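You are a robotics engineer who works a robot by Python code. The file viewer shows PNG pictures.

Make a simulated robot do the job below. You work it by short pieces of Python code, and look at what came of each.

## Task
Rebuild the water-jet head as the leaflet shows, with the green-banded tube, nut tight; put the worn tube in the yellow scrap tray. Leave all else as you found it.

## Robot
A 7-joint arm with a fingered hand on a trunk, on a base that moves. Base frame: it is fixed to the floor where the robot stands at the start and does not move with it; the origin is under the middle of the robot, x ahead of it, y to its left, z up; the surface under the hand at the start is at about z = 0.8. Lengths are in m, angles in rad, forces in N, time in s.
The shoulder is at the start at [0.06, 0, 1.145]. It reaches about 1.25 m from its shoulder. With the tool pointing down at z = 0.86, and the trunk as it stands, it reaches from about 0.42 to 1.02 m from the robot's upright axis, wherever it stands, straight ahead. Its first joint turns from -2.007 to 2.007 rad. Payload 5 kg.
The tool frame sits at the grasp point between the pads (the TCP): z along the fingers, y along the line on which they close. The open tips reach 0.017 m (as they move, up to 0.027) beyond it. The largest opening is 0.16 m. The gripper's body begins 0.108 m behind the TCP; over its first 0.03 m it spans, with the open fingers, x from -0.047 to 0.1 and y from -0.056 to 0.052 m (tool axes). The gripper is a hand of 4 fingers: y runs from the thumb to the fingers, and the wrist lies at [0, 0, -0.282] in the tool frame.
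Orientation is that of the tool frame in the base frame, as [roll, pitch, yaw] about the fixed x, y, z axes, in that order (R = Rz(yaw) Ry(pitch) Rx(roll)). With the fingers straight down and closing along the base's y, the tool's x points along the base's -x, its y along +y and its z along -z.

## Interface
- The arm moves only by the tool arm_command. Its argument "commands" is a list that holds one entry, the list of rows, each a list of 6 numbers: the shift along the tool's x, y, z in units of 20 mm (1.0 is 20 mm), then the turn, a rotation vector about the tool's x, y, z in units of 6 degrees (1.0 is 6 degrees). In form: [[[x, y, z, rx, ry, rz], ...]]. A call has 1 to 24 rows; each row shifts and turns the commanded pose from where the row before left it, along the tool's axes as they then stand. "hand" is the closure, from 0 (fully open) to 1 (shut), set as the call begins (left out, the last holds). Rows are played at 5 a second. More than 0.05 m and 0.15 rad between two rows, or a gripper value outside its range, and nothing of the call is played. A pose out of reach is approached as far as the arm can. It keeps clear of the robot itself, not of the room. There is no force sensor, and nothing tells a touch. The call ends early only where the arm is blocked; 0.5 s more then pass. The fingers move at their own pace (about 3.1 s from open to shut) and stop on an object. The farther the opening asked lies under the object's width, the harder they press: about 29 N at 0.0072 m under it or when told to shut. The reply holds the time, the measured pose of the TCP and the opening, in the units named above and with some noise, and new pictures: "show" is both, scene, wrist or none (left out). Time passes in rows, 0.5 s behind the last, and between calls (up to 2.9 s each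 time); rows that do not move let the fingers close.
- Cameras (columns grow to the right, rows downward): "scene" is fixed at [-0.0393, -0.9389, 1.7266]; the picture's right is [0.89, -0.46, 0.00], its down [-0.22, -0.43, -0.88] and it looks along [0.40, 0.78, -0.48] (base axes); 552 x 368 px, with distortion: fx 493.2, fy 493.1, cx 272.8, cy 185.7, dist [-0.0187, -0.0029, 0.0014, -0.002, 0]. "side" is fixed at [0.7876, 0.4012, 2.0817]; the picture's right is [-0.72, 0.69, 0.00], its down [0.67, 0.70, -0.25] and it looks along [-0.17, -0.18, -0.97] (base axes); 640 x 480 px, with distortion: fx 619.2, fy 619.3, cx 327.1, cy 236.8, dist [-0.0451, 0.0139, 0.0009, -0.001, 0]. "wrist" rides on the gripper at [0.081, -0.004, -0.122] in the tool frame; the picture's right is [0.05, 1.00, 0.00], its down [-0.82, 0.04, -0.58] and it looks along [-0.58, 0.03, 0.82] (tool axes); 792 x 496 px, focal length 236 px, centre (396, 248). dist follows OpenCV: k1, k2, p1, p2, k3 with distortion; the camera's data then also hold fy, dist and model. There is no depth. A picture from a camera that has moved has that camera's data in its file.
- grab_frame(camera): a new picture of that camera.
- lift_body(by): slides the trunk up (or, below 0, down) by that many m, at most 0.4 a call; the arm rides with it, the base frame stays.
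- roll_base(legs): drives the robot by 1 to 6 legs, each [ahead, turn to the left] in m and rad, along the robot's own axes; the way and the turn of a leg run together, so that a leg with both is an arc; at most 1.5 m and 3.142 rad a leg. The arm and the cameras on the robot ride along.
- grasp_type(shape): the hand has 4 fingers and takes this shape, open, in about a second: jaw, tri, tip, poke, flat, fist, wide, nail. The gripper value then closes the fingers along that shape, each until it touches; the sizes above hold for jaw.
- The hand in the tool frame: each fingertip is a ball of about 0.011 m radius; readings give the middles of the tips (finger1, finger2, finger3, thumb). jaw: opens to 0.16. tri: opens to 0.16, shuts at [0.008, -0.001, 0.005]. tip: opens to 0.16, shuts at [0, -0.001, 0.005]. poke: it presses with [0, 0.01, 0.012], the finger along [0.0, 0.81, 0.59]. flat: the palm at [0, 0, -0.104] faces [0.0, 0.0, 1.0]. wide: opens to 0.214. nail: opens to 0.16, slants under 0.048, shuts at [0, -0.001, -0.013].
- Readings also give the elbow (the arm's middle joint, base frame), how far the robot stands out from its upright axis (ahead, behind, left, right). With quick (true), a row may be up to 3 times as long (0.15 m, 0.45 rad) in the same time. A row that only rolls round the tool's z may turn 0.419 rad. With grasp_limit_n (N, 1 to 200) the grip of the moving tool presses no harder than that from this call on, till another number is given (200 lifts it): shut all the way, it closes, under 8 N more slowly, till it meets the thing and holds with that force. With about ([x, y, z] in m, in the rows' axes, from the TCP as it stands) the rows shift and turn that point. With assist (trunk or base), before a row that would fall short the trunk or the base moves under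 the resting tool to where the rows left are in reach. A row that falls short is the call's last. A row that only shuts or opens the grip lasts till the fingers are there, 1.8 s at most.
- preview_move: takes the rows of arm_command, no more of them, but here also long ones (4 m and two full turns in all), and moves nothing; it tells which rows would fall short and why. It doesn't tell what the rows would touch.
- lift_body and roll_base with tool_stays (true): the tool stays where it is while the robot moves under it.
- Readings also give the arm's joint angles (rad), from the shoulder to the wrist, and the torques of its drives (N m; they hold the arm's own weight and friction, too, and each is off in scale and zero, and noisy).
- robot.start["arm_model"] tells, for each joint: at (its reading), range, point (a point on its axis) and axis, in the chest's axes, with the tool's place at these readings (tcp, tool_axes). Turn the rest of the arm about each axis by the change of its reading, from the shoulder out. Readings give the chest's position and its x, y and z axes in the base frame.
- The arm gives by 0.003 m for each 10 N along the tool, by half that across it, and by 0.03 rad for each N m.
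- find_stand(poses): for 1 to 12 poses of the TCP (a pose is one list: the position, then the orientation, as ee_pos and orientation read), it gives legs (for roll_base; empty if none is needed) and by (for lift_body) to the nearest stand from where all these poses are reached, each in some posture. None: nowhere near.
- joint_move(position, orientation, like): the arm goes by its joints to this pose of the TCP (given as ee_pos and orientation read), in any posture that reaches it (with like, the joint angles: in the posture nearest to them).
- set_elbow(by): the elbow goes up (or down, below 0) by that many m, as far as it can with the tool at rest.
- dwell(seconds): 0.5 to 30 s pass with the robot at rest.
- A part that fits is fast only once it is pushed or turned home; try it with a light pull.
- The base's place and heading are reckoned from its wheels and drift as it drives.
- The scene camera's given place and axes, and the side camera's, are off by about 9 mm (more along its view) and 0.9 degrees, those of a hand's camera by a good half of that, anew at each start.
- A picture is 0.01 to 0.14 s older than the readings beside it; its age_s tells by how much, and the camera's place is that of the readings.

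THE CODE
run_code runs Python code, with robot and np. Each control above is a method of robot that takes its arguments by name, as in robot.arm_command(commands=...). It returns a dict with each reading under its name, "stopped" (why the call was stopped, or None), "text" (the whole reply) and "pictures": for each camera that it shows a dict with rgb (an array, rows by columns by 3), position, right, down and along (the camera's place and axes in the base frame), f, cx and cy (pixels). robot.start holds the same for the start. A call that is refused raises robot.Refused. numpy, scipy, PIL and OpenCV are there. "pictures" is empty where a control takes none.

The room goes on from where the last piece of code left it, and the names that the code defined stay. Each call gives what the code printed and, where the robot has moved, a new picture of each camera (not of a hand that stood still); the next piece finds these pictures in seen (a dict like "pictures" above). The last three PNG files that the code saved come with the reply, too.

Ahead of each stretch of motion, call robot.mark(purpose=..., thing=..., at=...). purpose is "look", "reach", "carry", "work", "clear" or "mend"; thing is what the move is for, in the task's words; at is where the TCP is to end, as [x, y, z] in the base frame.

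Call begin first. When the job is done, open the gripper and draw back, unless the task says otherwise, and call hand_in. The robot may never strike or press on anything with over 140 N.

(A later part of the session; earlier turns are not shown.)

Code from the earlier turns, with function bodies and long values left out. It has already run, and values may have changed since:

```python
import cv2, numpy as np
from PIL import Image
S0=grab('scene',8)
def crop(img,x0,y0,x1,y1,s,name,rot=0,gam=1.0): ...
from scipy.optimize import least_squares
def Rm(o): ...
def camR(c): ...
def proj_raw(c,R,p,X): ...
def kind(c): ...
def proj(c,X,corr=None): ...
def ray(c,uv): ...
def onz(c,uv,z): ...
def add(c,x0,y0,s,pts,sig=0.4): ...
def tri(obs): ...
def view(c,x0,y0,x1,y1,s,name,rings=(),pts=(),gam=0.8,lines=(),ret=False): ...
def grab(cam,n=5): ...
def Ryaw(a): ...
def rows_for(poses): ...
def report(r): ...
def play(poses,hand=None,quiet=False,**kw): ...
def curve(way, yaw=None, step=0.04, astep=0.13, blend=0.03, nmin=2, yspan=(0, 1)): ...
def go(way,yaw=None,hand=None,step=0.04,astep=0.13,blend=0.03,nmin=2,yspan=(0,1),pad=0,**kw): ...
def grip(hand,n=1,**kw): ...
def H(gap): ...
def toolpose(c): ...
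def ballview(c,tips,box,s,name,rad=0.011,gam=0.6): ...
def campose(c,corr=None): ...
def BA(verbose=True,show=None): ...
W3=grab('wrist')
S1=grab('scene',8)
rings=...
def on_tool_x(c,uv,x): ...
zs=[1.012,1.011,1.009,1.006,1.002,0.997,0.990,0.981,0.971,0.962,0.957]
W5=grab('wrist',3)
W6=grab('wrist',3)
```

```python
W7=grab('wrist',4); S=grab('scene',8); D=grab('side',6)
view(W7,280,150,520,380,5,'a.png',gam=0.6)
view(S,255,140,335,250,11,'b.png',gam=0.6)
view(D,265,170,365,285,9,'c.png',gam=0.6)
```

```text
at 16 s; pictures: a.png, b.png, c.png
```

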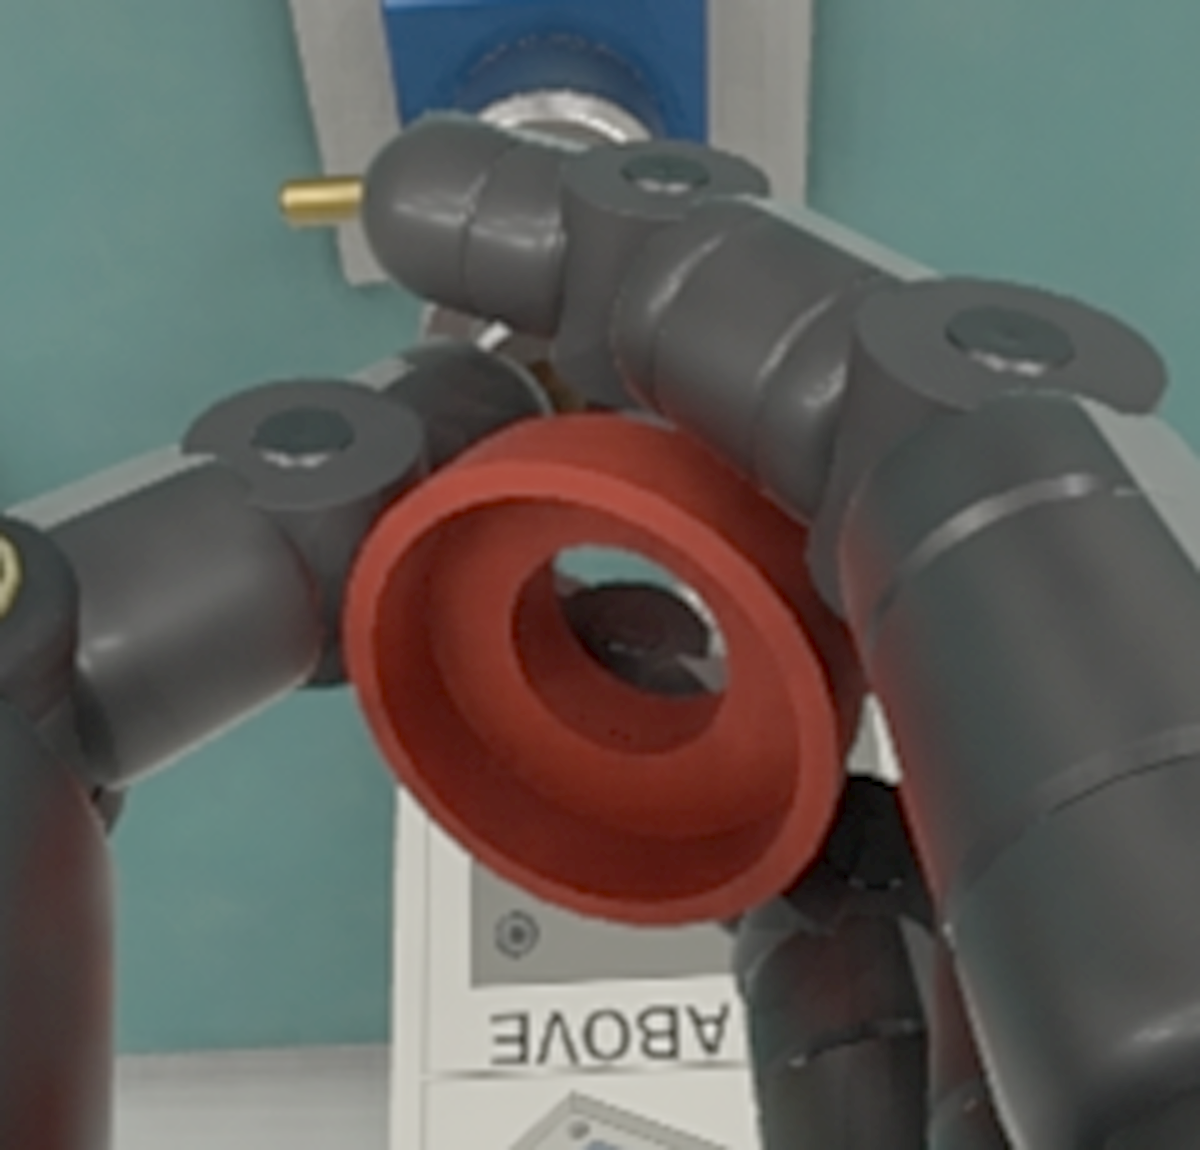

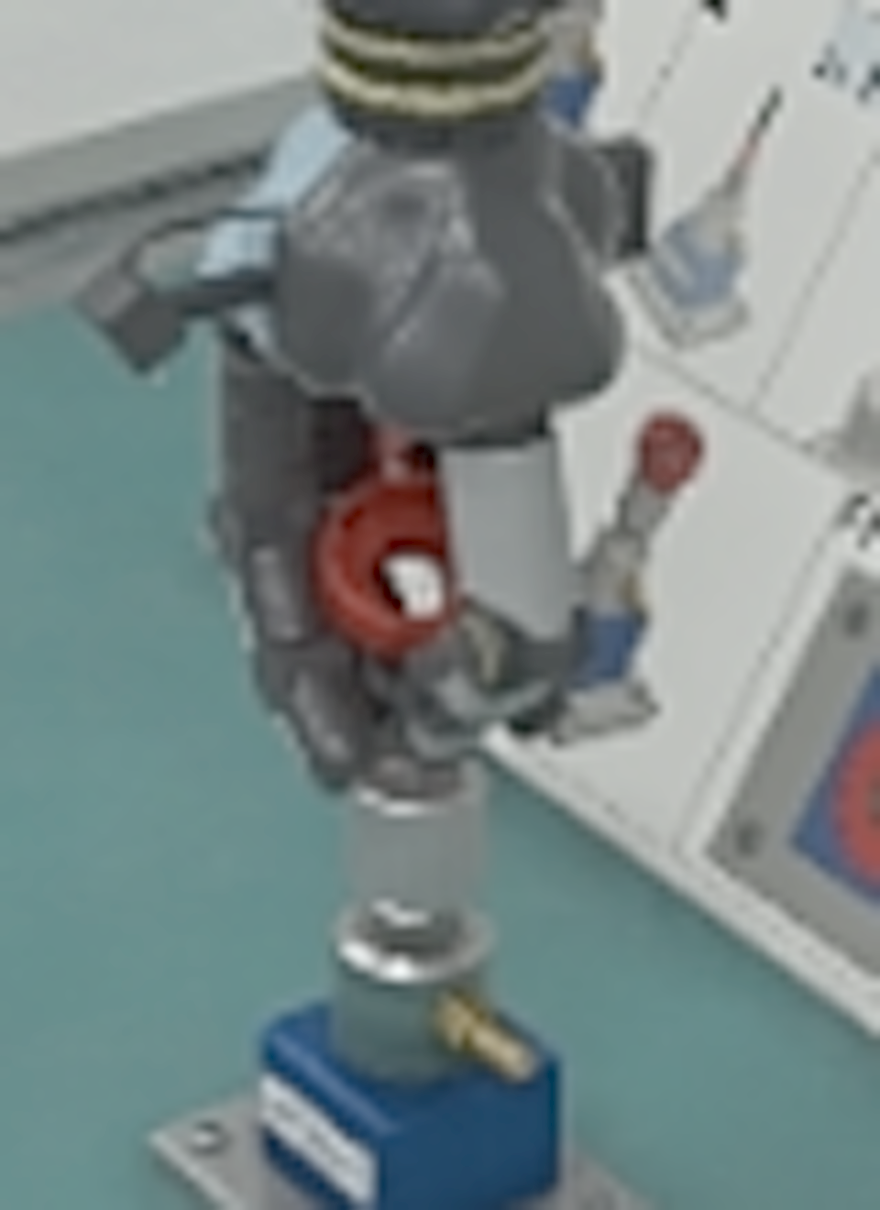

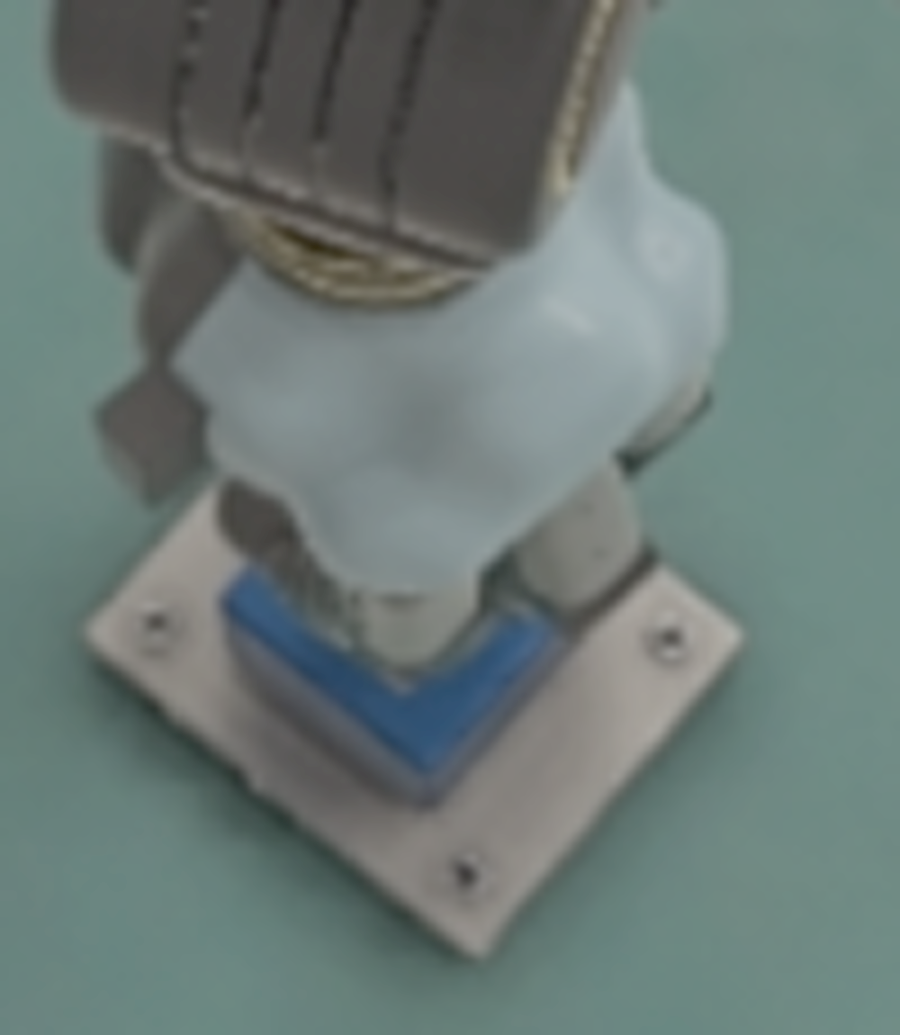

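```python
def toolray(c,uv):
    p,R=toolpose(c); o,d=ray(c,uv); return R.T@(o-c.get('dp',0)-p),R.T@d
def fitcircle(c,uvs,rad,c0,n0):
    rays=[toolray(c,uv) for uv in uvs]
    def res(x):
        n=np.array([x[3],x[4],-1.]); n/=np.linalg.norm(n)
        return [np.linalg.norm(o+d*((x[:3]-o)@n)/(d@n)-x[:3])-rad for o,d in rays]
    s=least_squares(res,np.r_[c0,n0]); n=np.array([s.x[3],s.x[4],-1.]); return s.x[:3],n/np.linalg.norm(n),np.std(s.fun)
uvs=[(280+u/5,150+v/5) for u,v in [(345,625),(370,535),(420,485),(510,461),(600,475),(700,525),(790,620),(835,720),(835,790),(790,880),(720,920),(660,925),(560,905),(460,850),(385,760)]]
print(fitcircle(W7,uvs,0.0255,[0,0,-0.04],[0,-0.7]))
robot.mark(purpose='mend',thing='red splash guard',at=[0.5845,0.152,1.0])
r=go([[0.5845,0.152,1.0]],step=0.005)
W8=grab('wrist',3)
view(W8,280,150,520,380,5,'a.png',gam=0.6)
```

```text
(array([-0.0010161 ,  0.00191899, -0.0428227 ]), array([ 0.12866333, -0.42828641, -0.89443641]), np.float64(0.0001461382324440172))
t 18.2 stop None pos [0.5851 0.1519 1.0008] err mm [ 0.6 -0.1  0.8] rot err [-0.0004 -0.001   0.0006] gap 0.0005
   tips [[0.0299, -0.0104, 0.0], [0.0006, 0.0127, 0.0046], [-0.0295, -0.0117, 0.0003], [0.0004, -0.0021, -0.0045]]
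   q [0.026, 0.365, 0.365, 2.077, -0.192, 0.731, -1.112] tau [0.85, -28.48, 4.21, -12.94, 0.23, -0.27, -0.04]
at 18 s; pictures: scene, wrist, side, a.png
```

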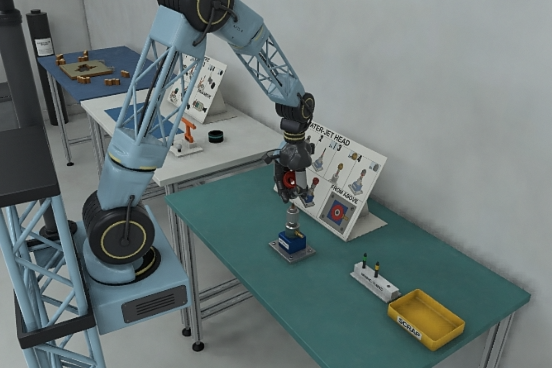

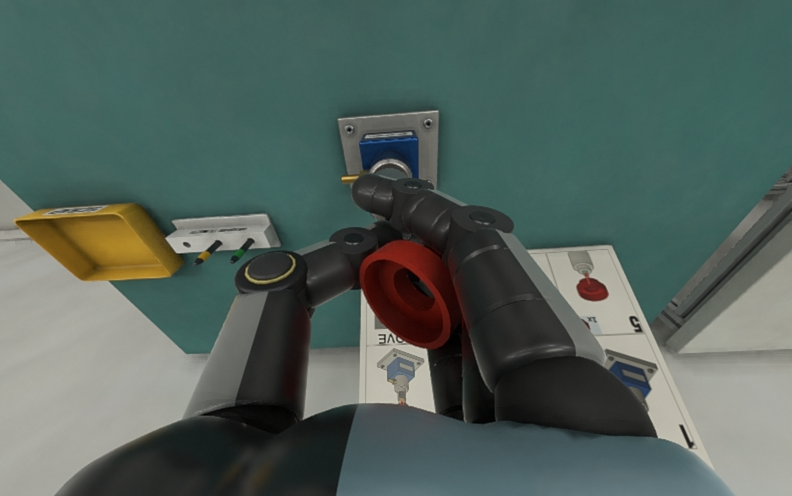

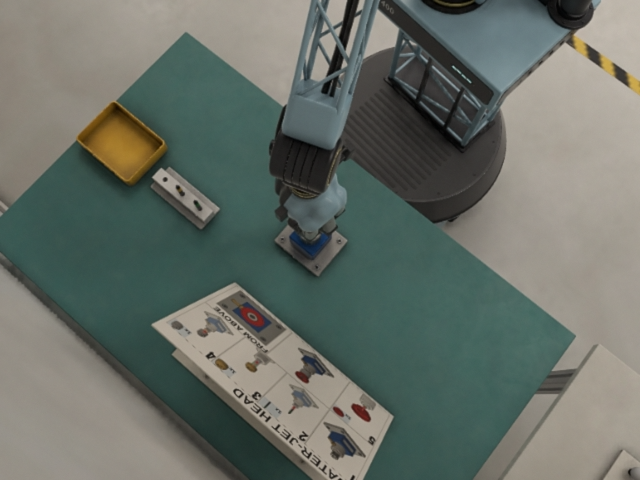

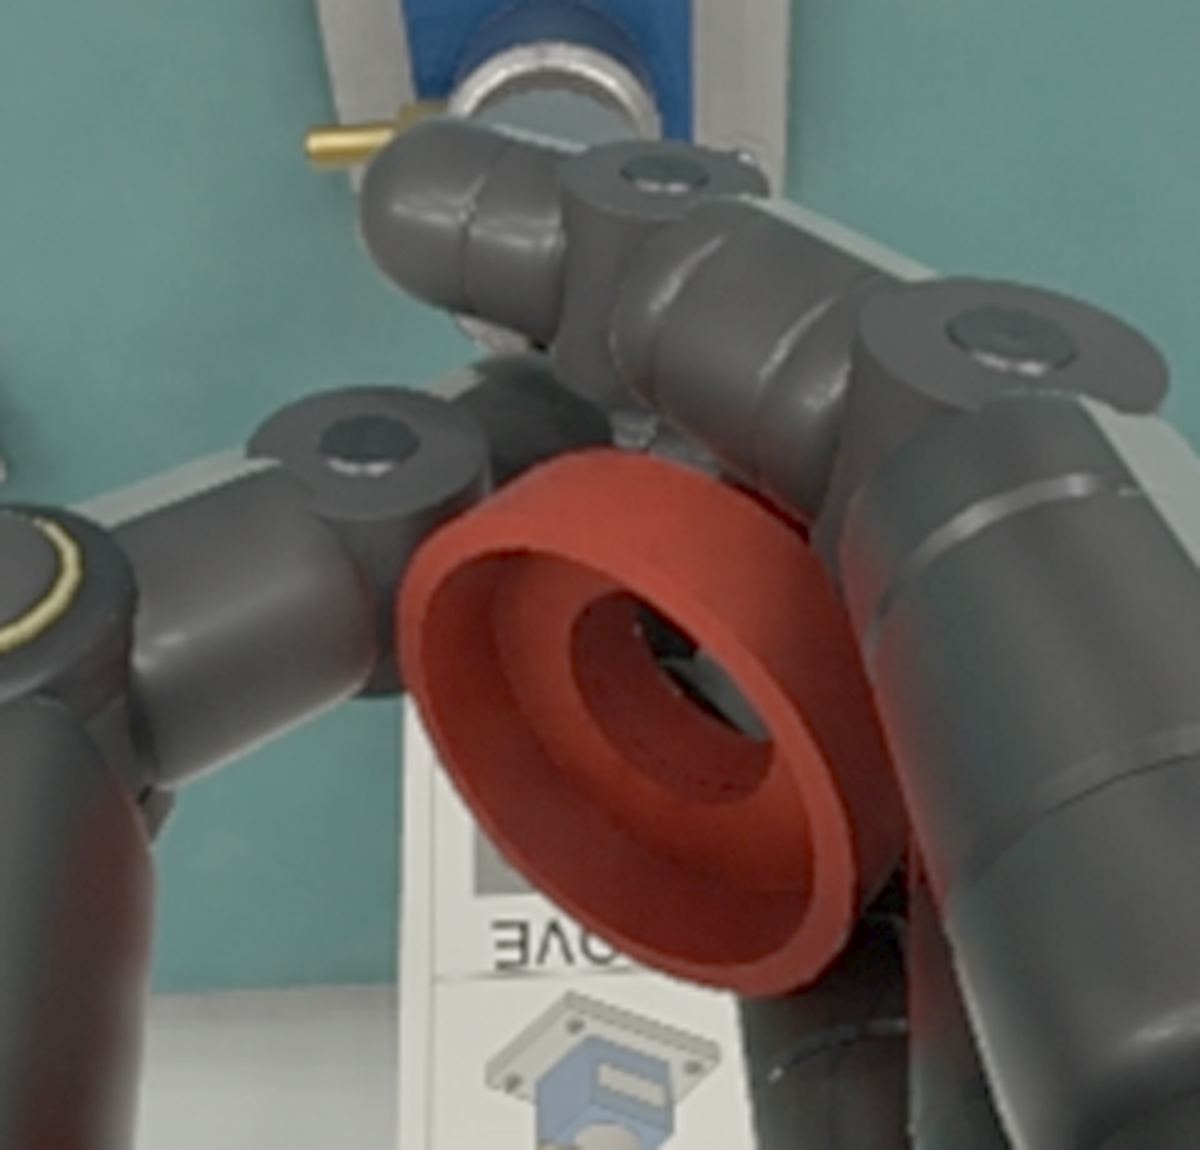

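```python
robot.mark(purpose='carry',thing='red splash guard',at=[0.55,0.335,0.824])
r=go([[0.565,0.26,1.0],[0.55,0.335,0.93],[0.55,0.335,0.824]],step=0.018,blend=0.06)
W9=grab('wrist',3)
view(W9,280,150,520,380,5,'a.png',gam=0.6)
S=grab('scene',6); view(S,215,150,315,270,9,'b.png',gam=0.6)
```

```text
t 22.5 stop None pos [0.5482 0.336  0.8231] err mm [-1.8  1.  -0.9] rot err [-0.0016 -0.      0.0006] gap 0.0005
   tips [[0.0299, -0.0104, 0.0], [0.0006, 0.0127, 0.0046], [-0.0295, -0.0117, 0.0003], [0.0001, -0.001, -0.0041]]
   q [-0.391, 0.71, 0.262, 1.995, -0.374, 0.483, -0.646] tau [-0.1, -38.72, 5.13, -9.56, 0.08, -0.24, 0.0]
at 23 s; pictures: scene, wrist, side, a.png, b.png
```

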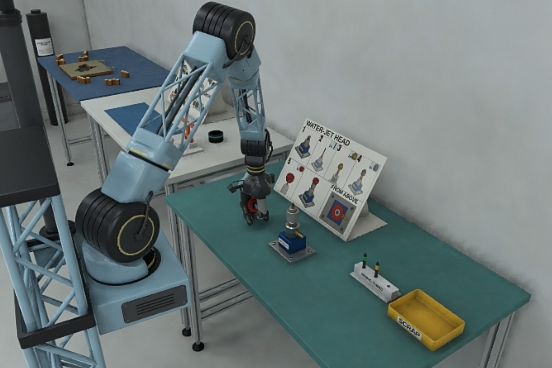

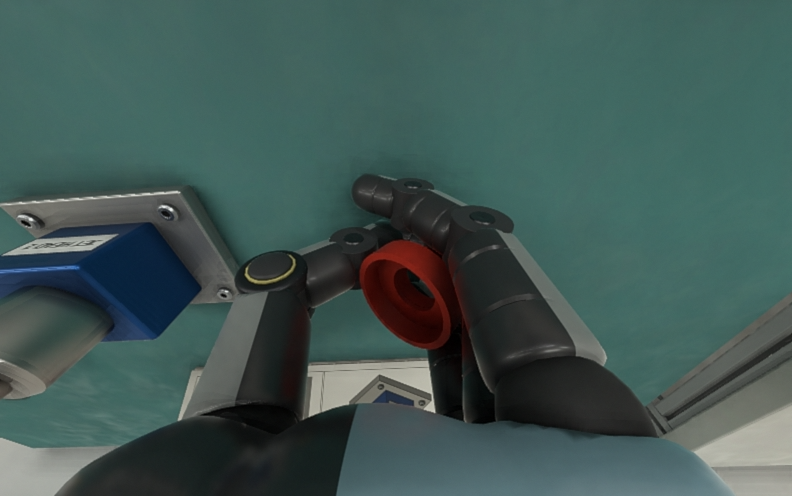

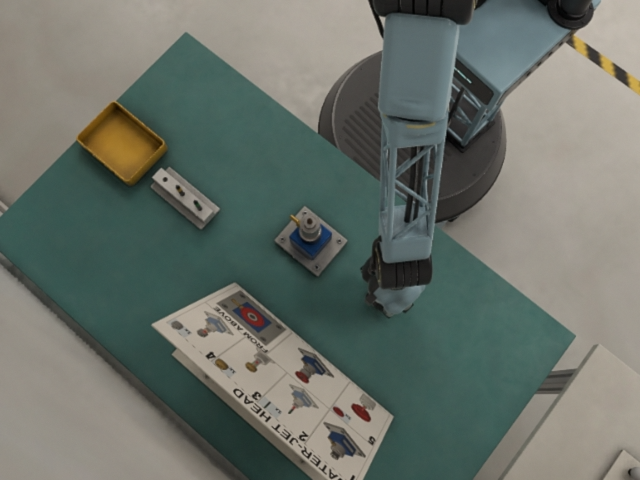

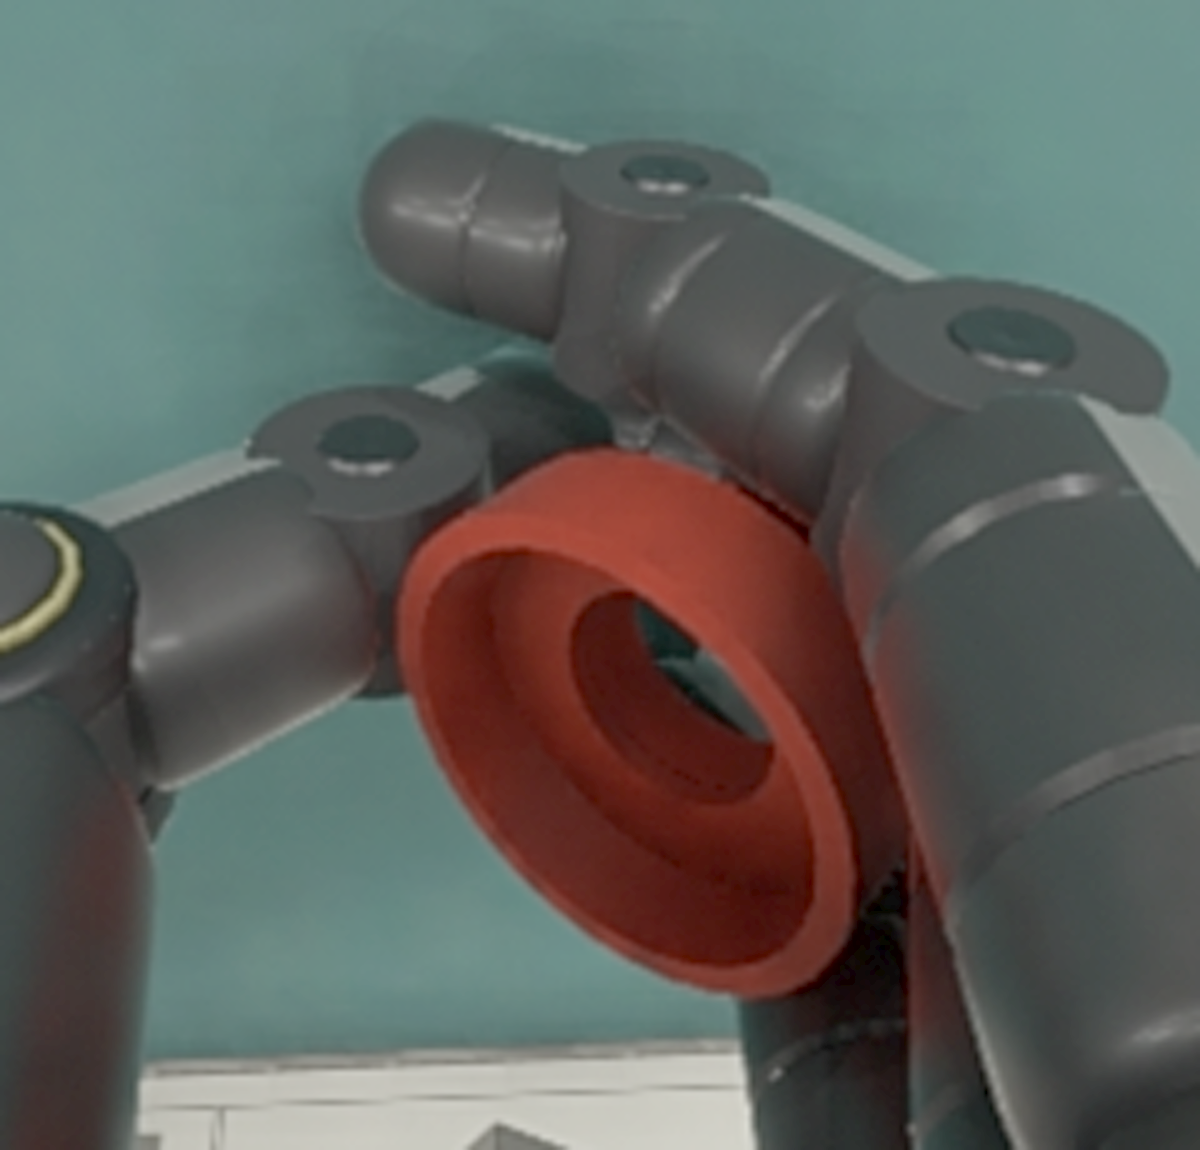

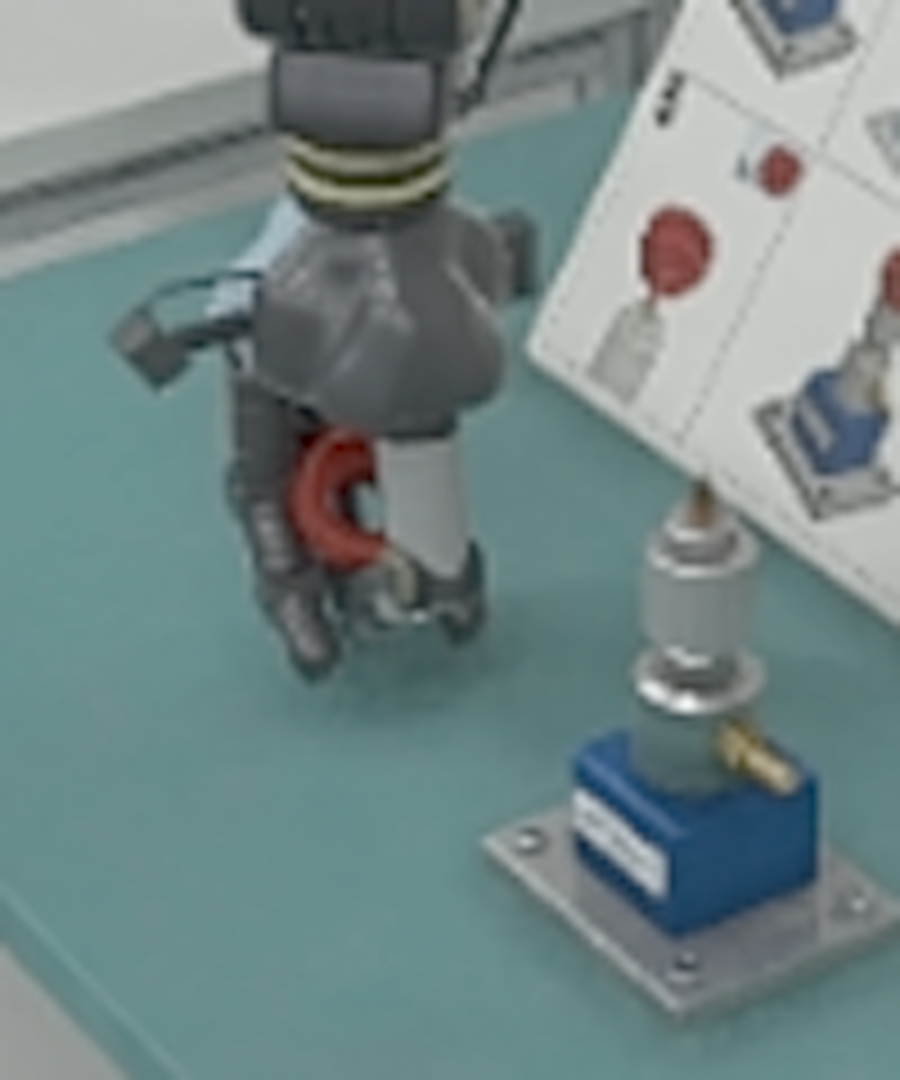

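```python
r=play([(np.array([0.55,0.335,z]),Ryaw(0)) for z in (0.8225,0.821,0.821,0.821)],hand=H(0.022))
W9=grab('wrist',3)
view(W9,280,150,520,380,5,'a.png',gam=0.6)
S=grab('scene',6); view(S,215,150,315,270,9,'b.png',gam=0.6)
```

```text
t 23.5 stop None pos [0.5484 0.3346 0.8206] err mm [-1.6 -0.4 -0.4] rot err [-0.0004 -0.001   0.0006] gap 0.0224
   tips [[0.0298, 0.0208, 0.0065], [-0.0003, 0.0214, 0.0062], [-0.0298, 0.0209, 0.006], [-0.0001, -0.0234, 0.0045]]
   q [-0.391, 0.716, 0.258, 1.995, -0.375, 0.476, -0.646] tau [0.06, -37.6, 5.16, -9.87, 0.08, -0.29, -0.01]
at 24 s; pictures: scene, wrist, side, a.png, b.png
```

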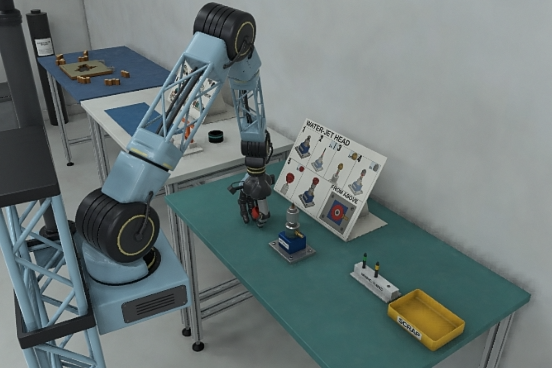

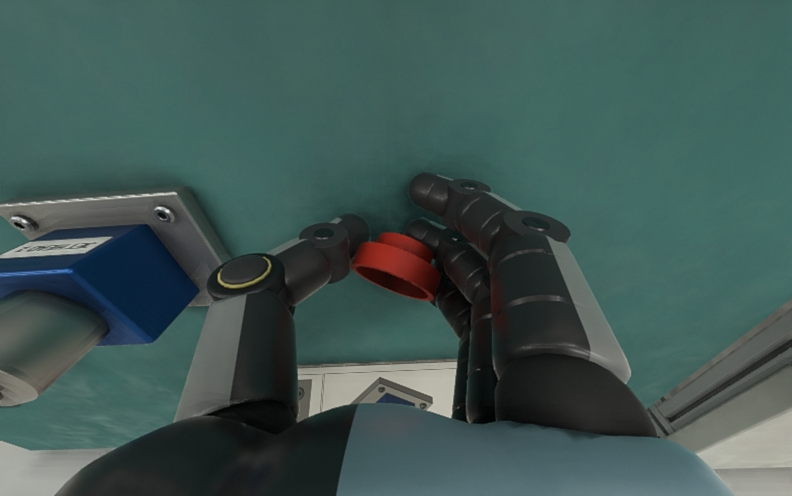

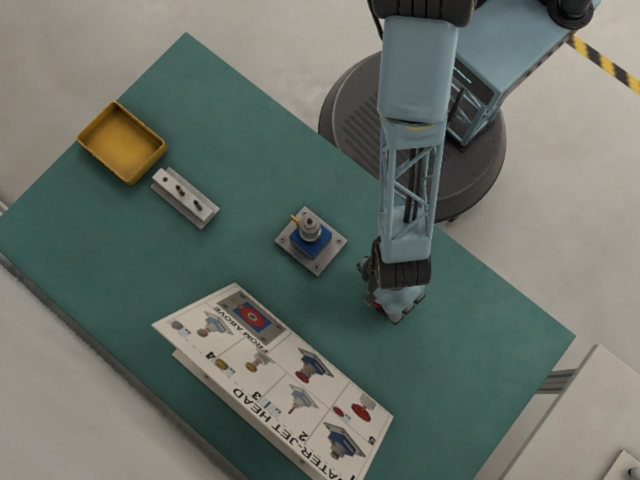

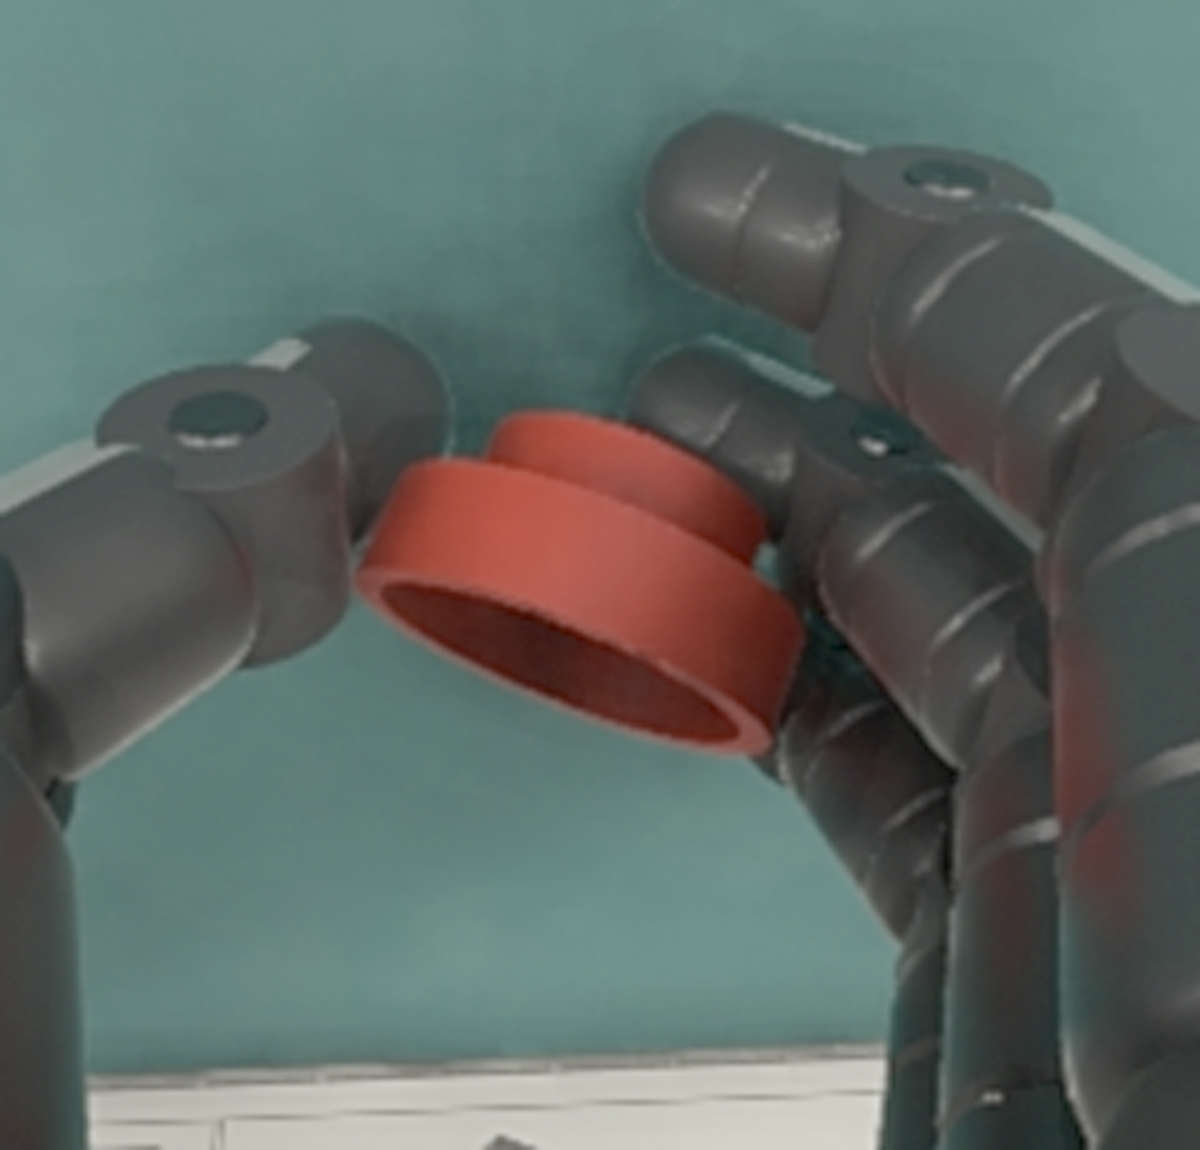

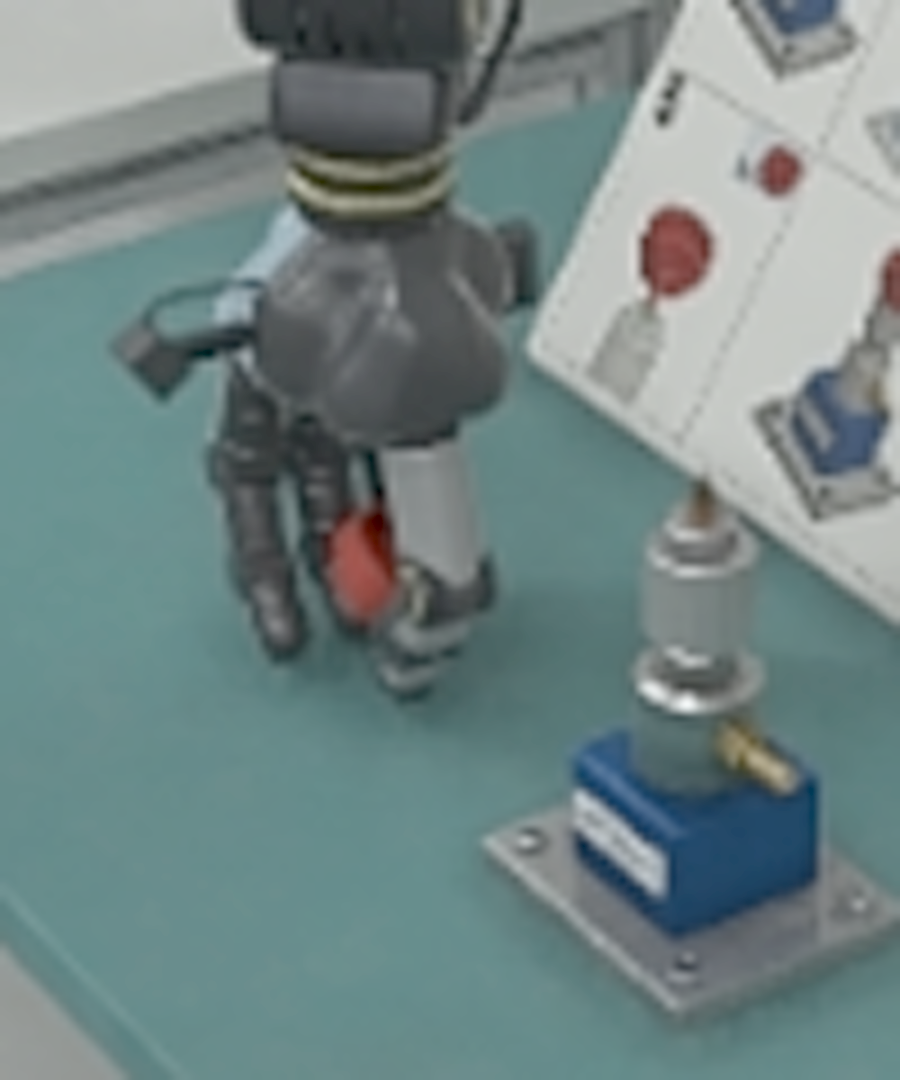

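```python
uvs=[(280+u/5,150+v/5) for u,v in [(358,578),(380,567),(430,569),(500,586),(600,625),(700,678),(755,720),(772,745),(750,756),(700,752),(600,720),(500,677),(420,632),(375,600)]]
c,n,e=fitcircle(W9,uvs,0.0255,[0,0,-0.03],[-0.7,-0.3]); print(c,n,e,np.degrees(np.arccos(-n[2])))
def tring(c,n,r,N=60):
    a=np.cross(n,[0.3,1,0.1]); a/=np.linalg.norm(a); b=np.cross(n,a); t=np.linspace(0,2*np.pi,N,endpoint=False)
    return c+r*(np.outer(np.cos(t),a)+np.outer(np.sin(t),b))
def tview(cam,box,s,name,sets,gam=0.6,wc=None):
    im=view(cam,*box,s,name,gam=gam,ret=True); wc=wc or cam; p,R=toolpose(wc); p=p+wc.get('dp',0)
    cols=[(255,255,0),(0,255,255),(255,0,255),(0,255,0),(255,255,255),(255,128,0)]
    for i,X in enumerate(sets):
        for u,v in (proj(cam,p+X@R.T)-box[:2])*s: cv2.circle(im,(int(u),int(v)),1,cols[i%6],-1)
    Image.fromarray(im).save(name)
sets=[tring(c,n,0.0255),tring(c-0.013*n,n,0.0255),tring(c-0.023*n,n,0.0165)]
tview(W9,(330,200,470,320),8,'a.png',sets)
tview(S,(230,185,290,240),16,'b.png',sets,wc=W9)
print([s[:,2].max() for s in sets])
```

```text
[-0.01526484  0.00170067 -0.02201608] [-0.53187839 -0.36159037 -0.76574002] 0.00041029106752212224 40.027127113667426
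[np.float64(-0.005623908694022465), np.float64(0.0043307116269309855), np.float64(0.006202640549710259)]
at 24 s; pictures: a.png, b.png
```

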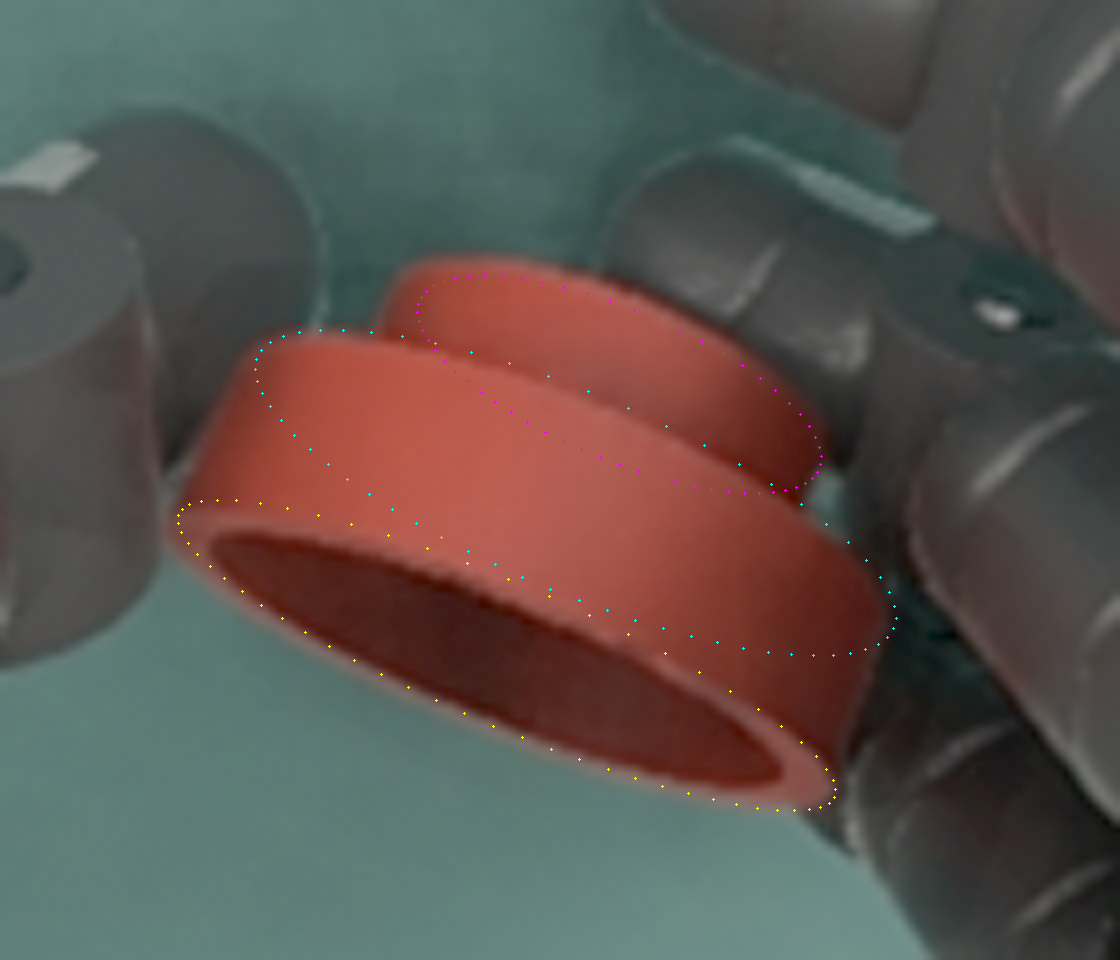

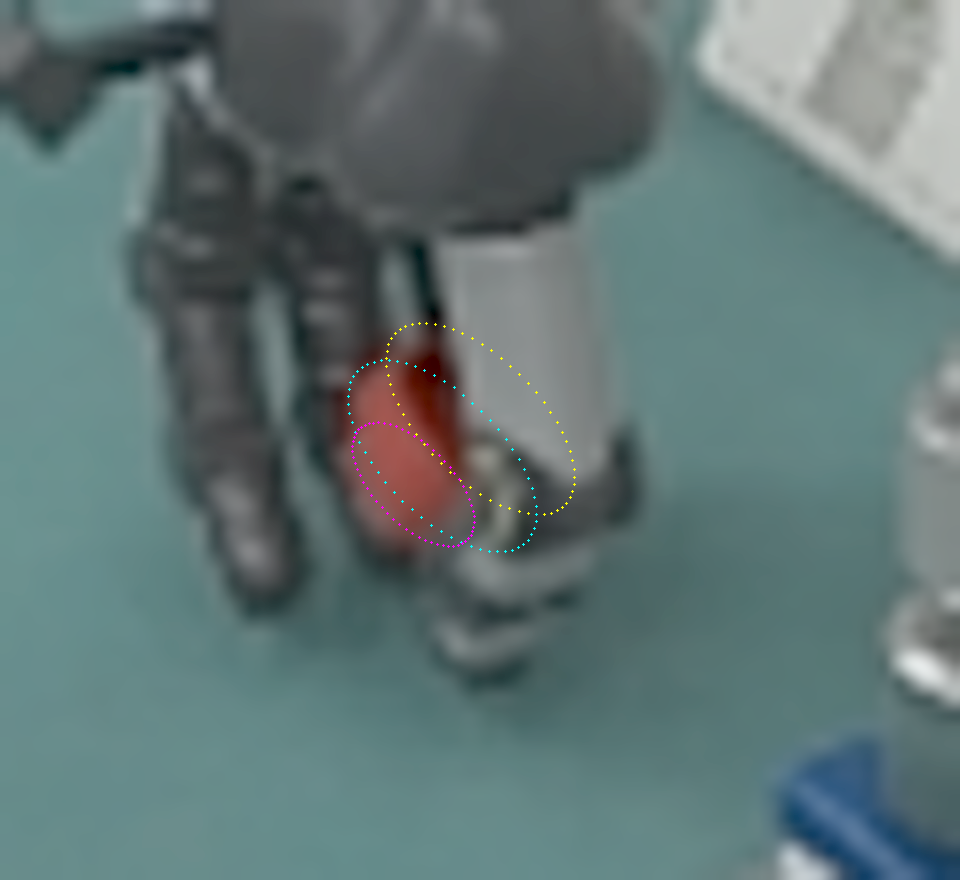

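```python
robot.mark(purpose='clear',thing='red splash guard',at=[0.55,0.335,0.821])
r=grip(H(0.075),1)
W10=grab('wrist',3)
view(W10,280,150,520,380,5,'a.png',gam=0.6)
```

```text
t 24.9 stop None pos [0.5484 0.3348 0.8204] err mm [-1.6 -0.2 -0.6] rot err [-0.0004 -0.001   0.0006] gap 0.0742
   tips [[0.0305, 0.0478, 0.0069], [0.0001, 0.0486, 0.0067], [-0.0302, 0.0485, 0.0055], [0.0, -0.0506, 0.0041]]
   q [-0.391, 0.717, 0.258, 1.995, -0.375, 0.476, -0.646] tau [0.5, -38.06, 5.3, -9.63, 0.17, -0.19, -0.03]
at 25 s; pictures: scene, wrist, side, a.png
```

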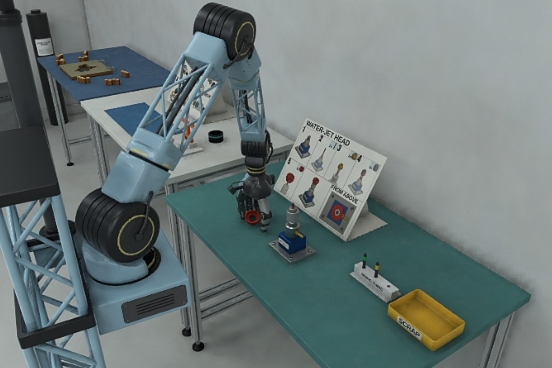

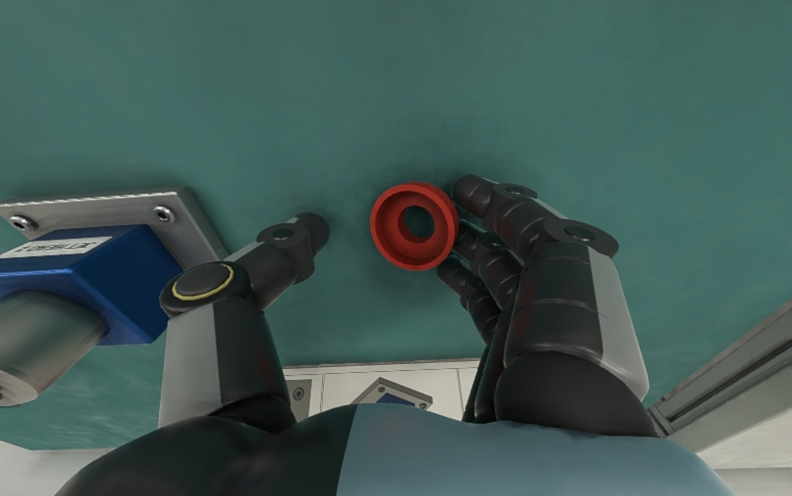

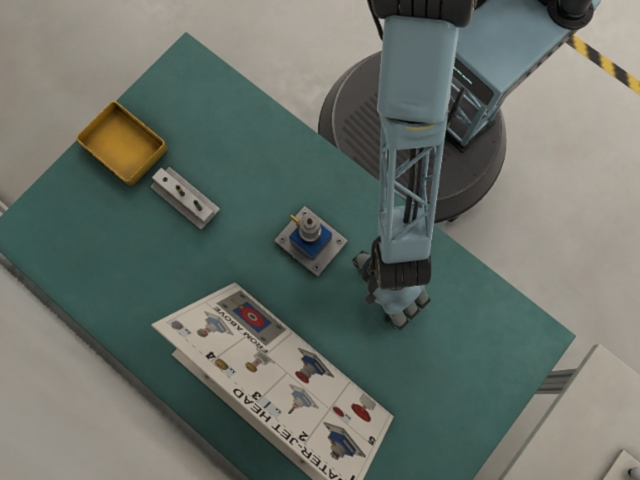

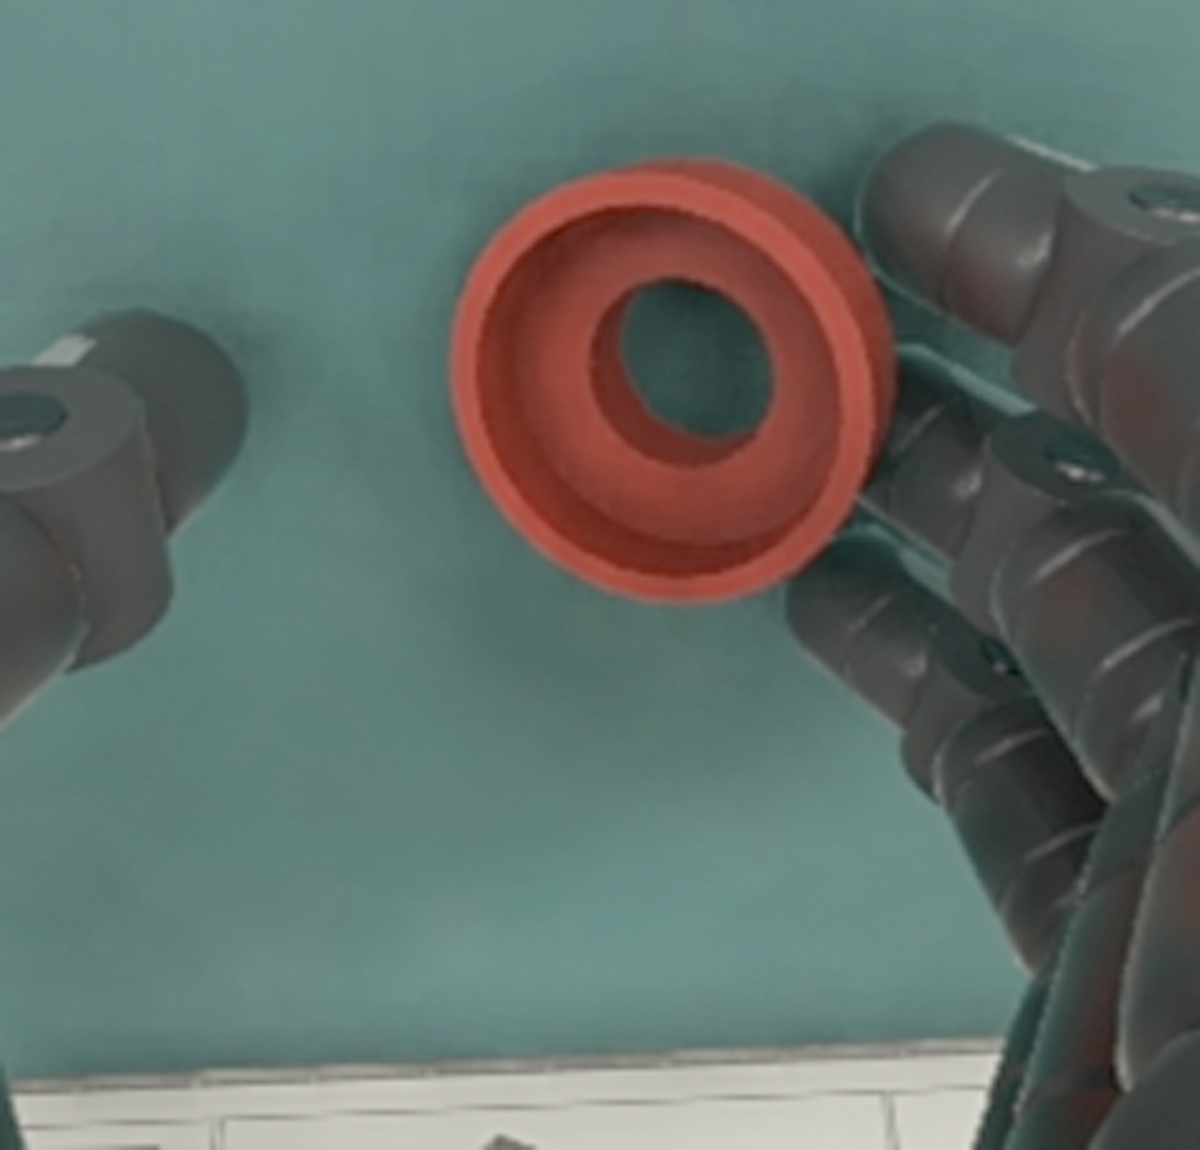

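```python
W10b=grab('wrist',3)
uvs=[(280+u/5,150+v/5) for u,v in [(450,365),(470,277),(530,207),(630,170),(720,180),(800,232),(855,315),(873,410),(855,500),(790,575),(690,603),(600,585),(520,530),(468,450)]]
for n0 in ([0.3,-0.3],[0.8,0.3],[0,0]):
    c,n,e=fitcircle(W10,uvs,0.0255,[0,0,-0.01],n0); print(c,n,e,np.degrees(np.arccos(-n[2])))
c,n,e=fitcircle(W10,uvs,0.0255,[0,0,-0.01],[0.3,-0.3])
sets=[tring(c,n,0.0255),tring(c-0.013*n,n,0.0255),tring(c-0.023*n,n,0.018),tring(c-0.023*n,n,0.0115)]
print([s[:,2].max() for s in sets])
tview(W10b,(340,160,490,300),8,'a.png',sets)
S=grab('scene',6);tview(S,(230,185,290,240),16,'b.png',sets,wc=W10)
```

```text
[ 0.01418667  0.01316174 -0.00564143] [ 0.70793167  0.24004182 -0.66423842] 0.00018627424703718105 48.37607446318677
[ 0.01199135  0.01029914 -0.00671909] [ 0.18899255 -0.41639584 -0.88932352] 0.0001685766407926154 27.211636478810743
[ 0.01199135  0.01029914 -0.00671909] [ 0.18899253 -0.41639591 -0.88932349] 0.00016857664079106434 27.211640152276026
[np.float64(0.013418792257534683), np.float64(0.022053891715329954), np.float64(0.023090327569696333), np.float64(0.018231839004950345)]
at 25 s; pictures: a.png, b.png
```

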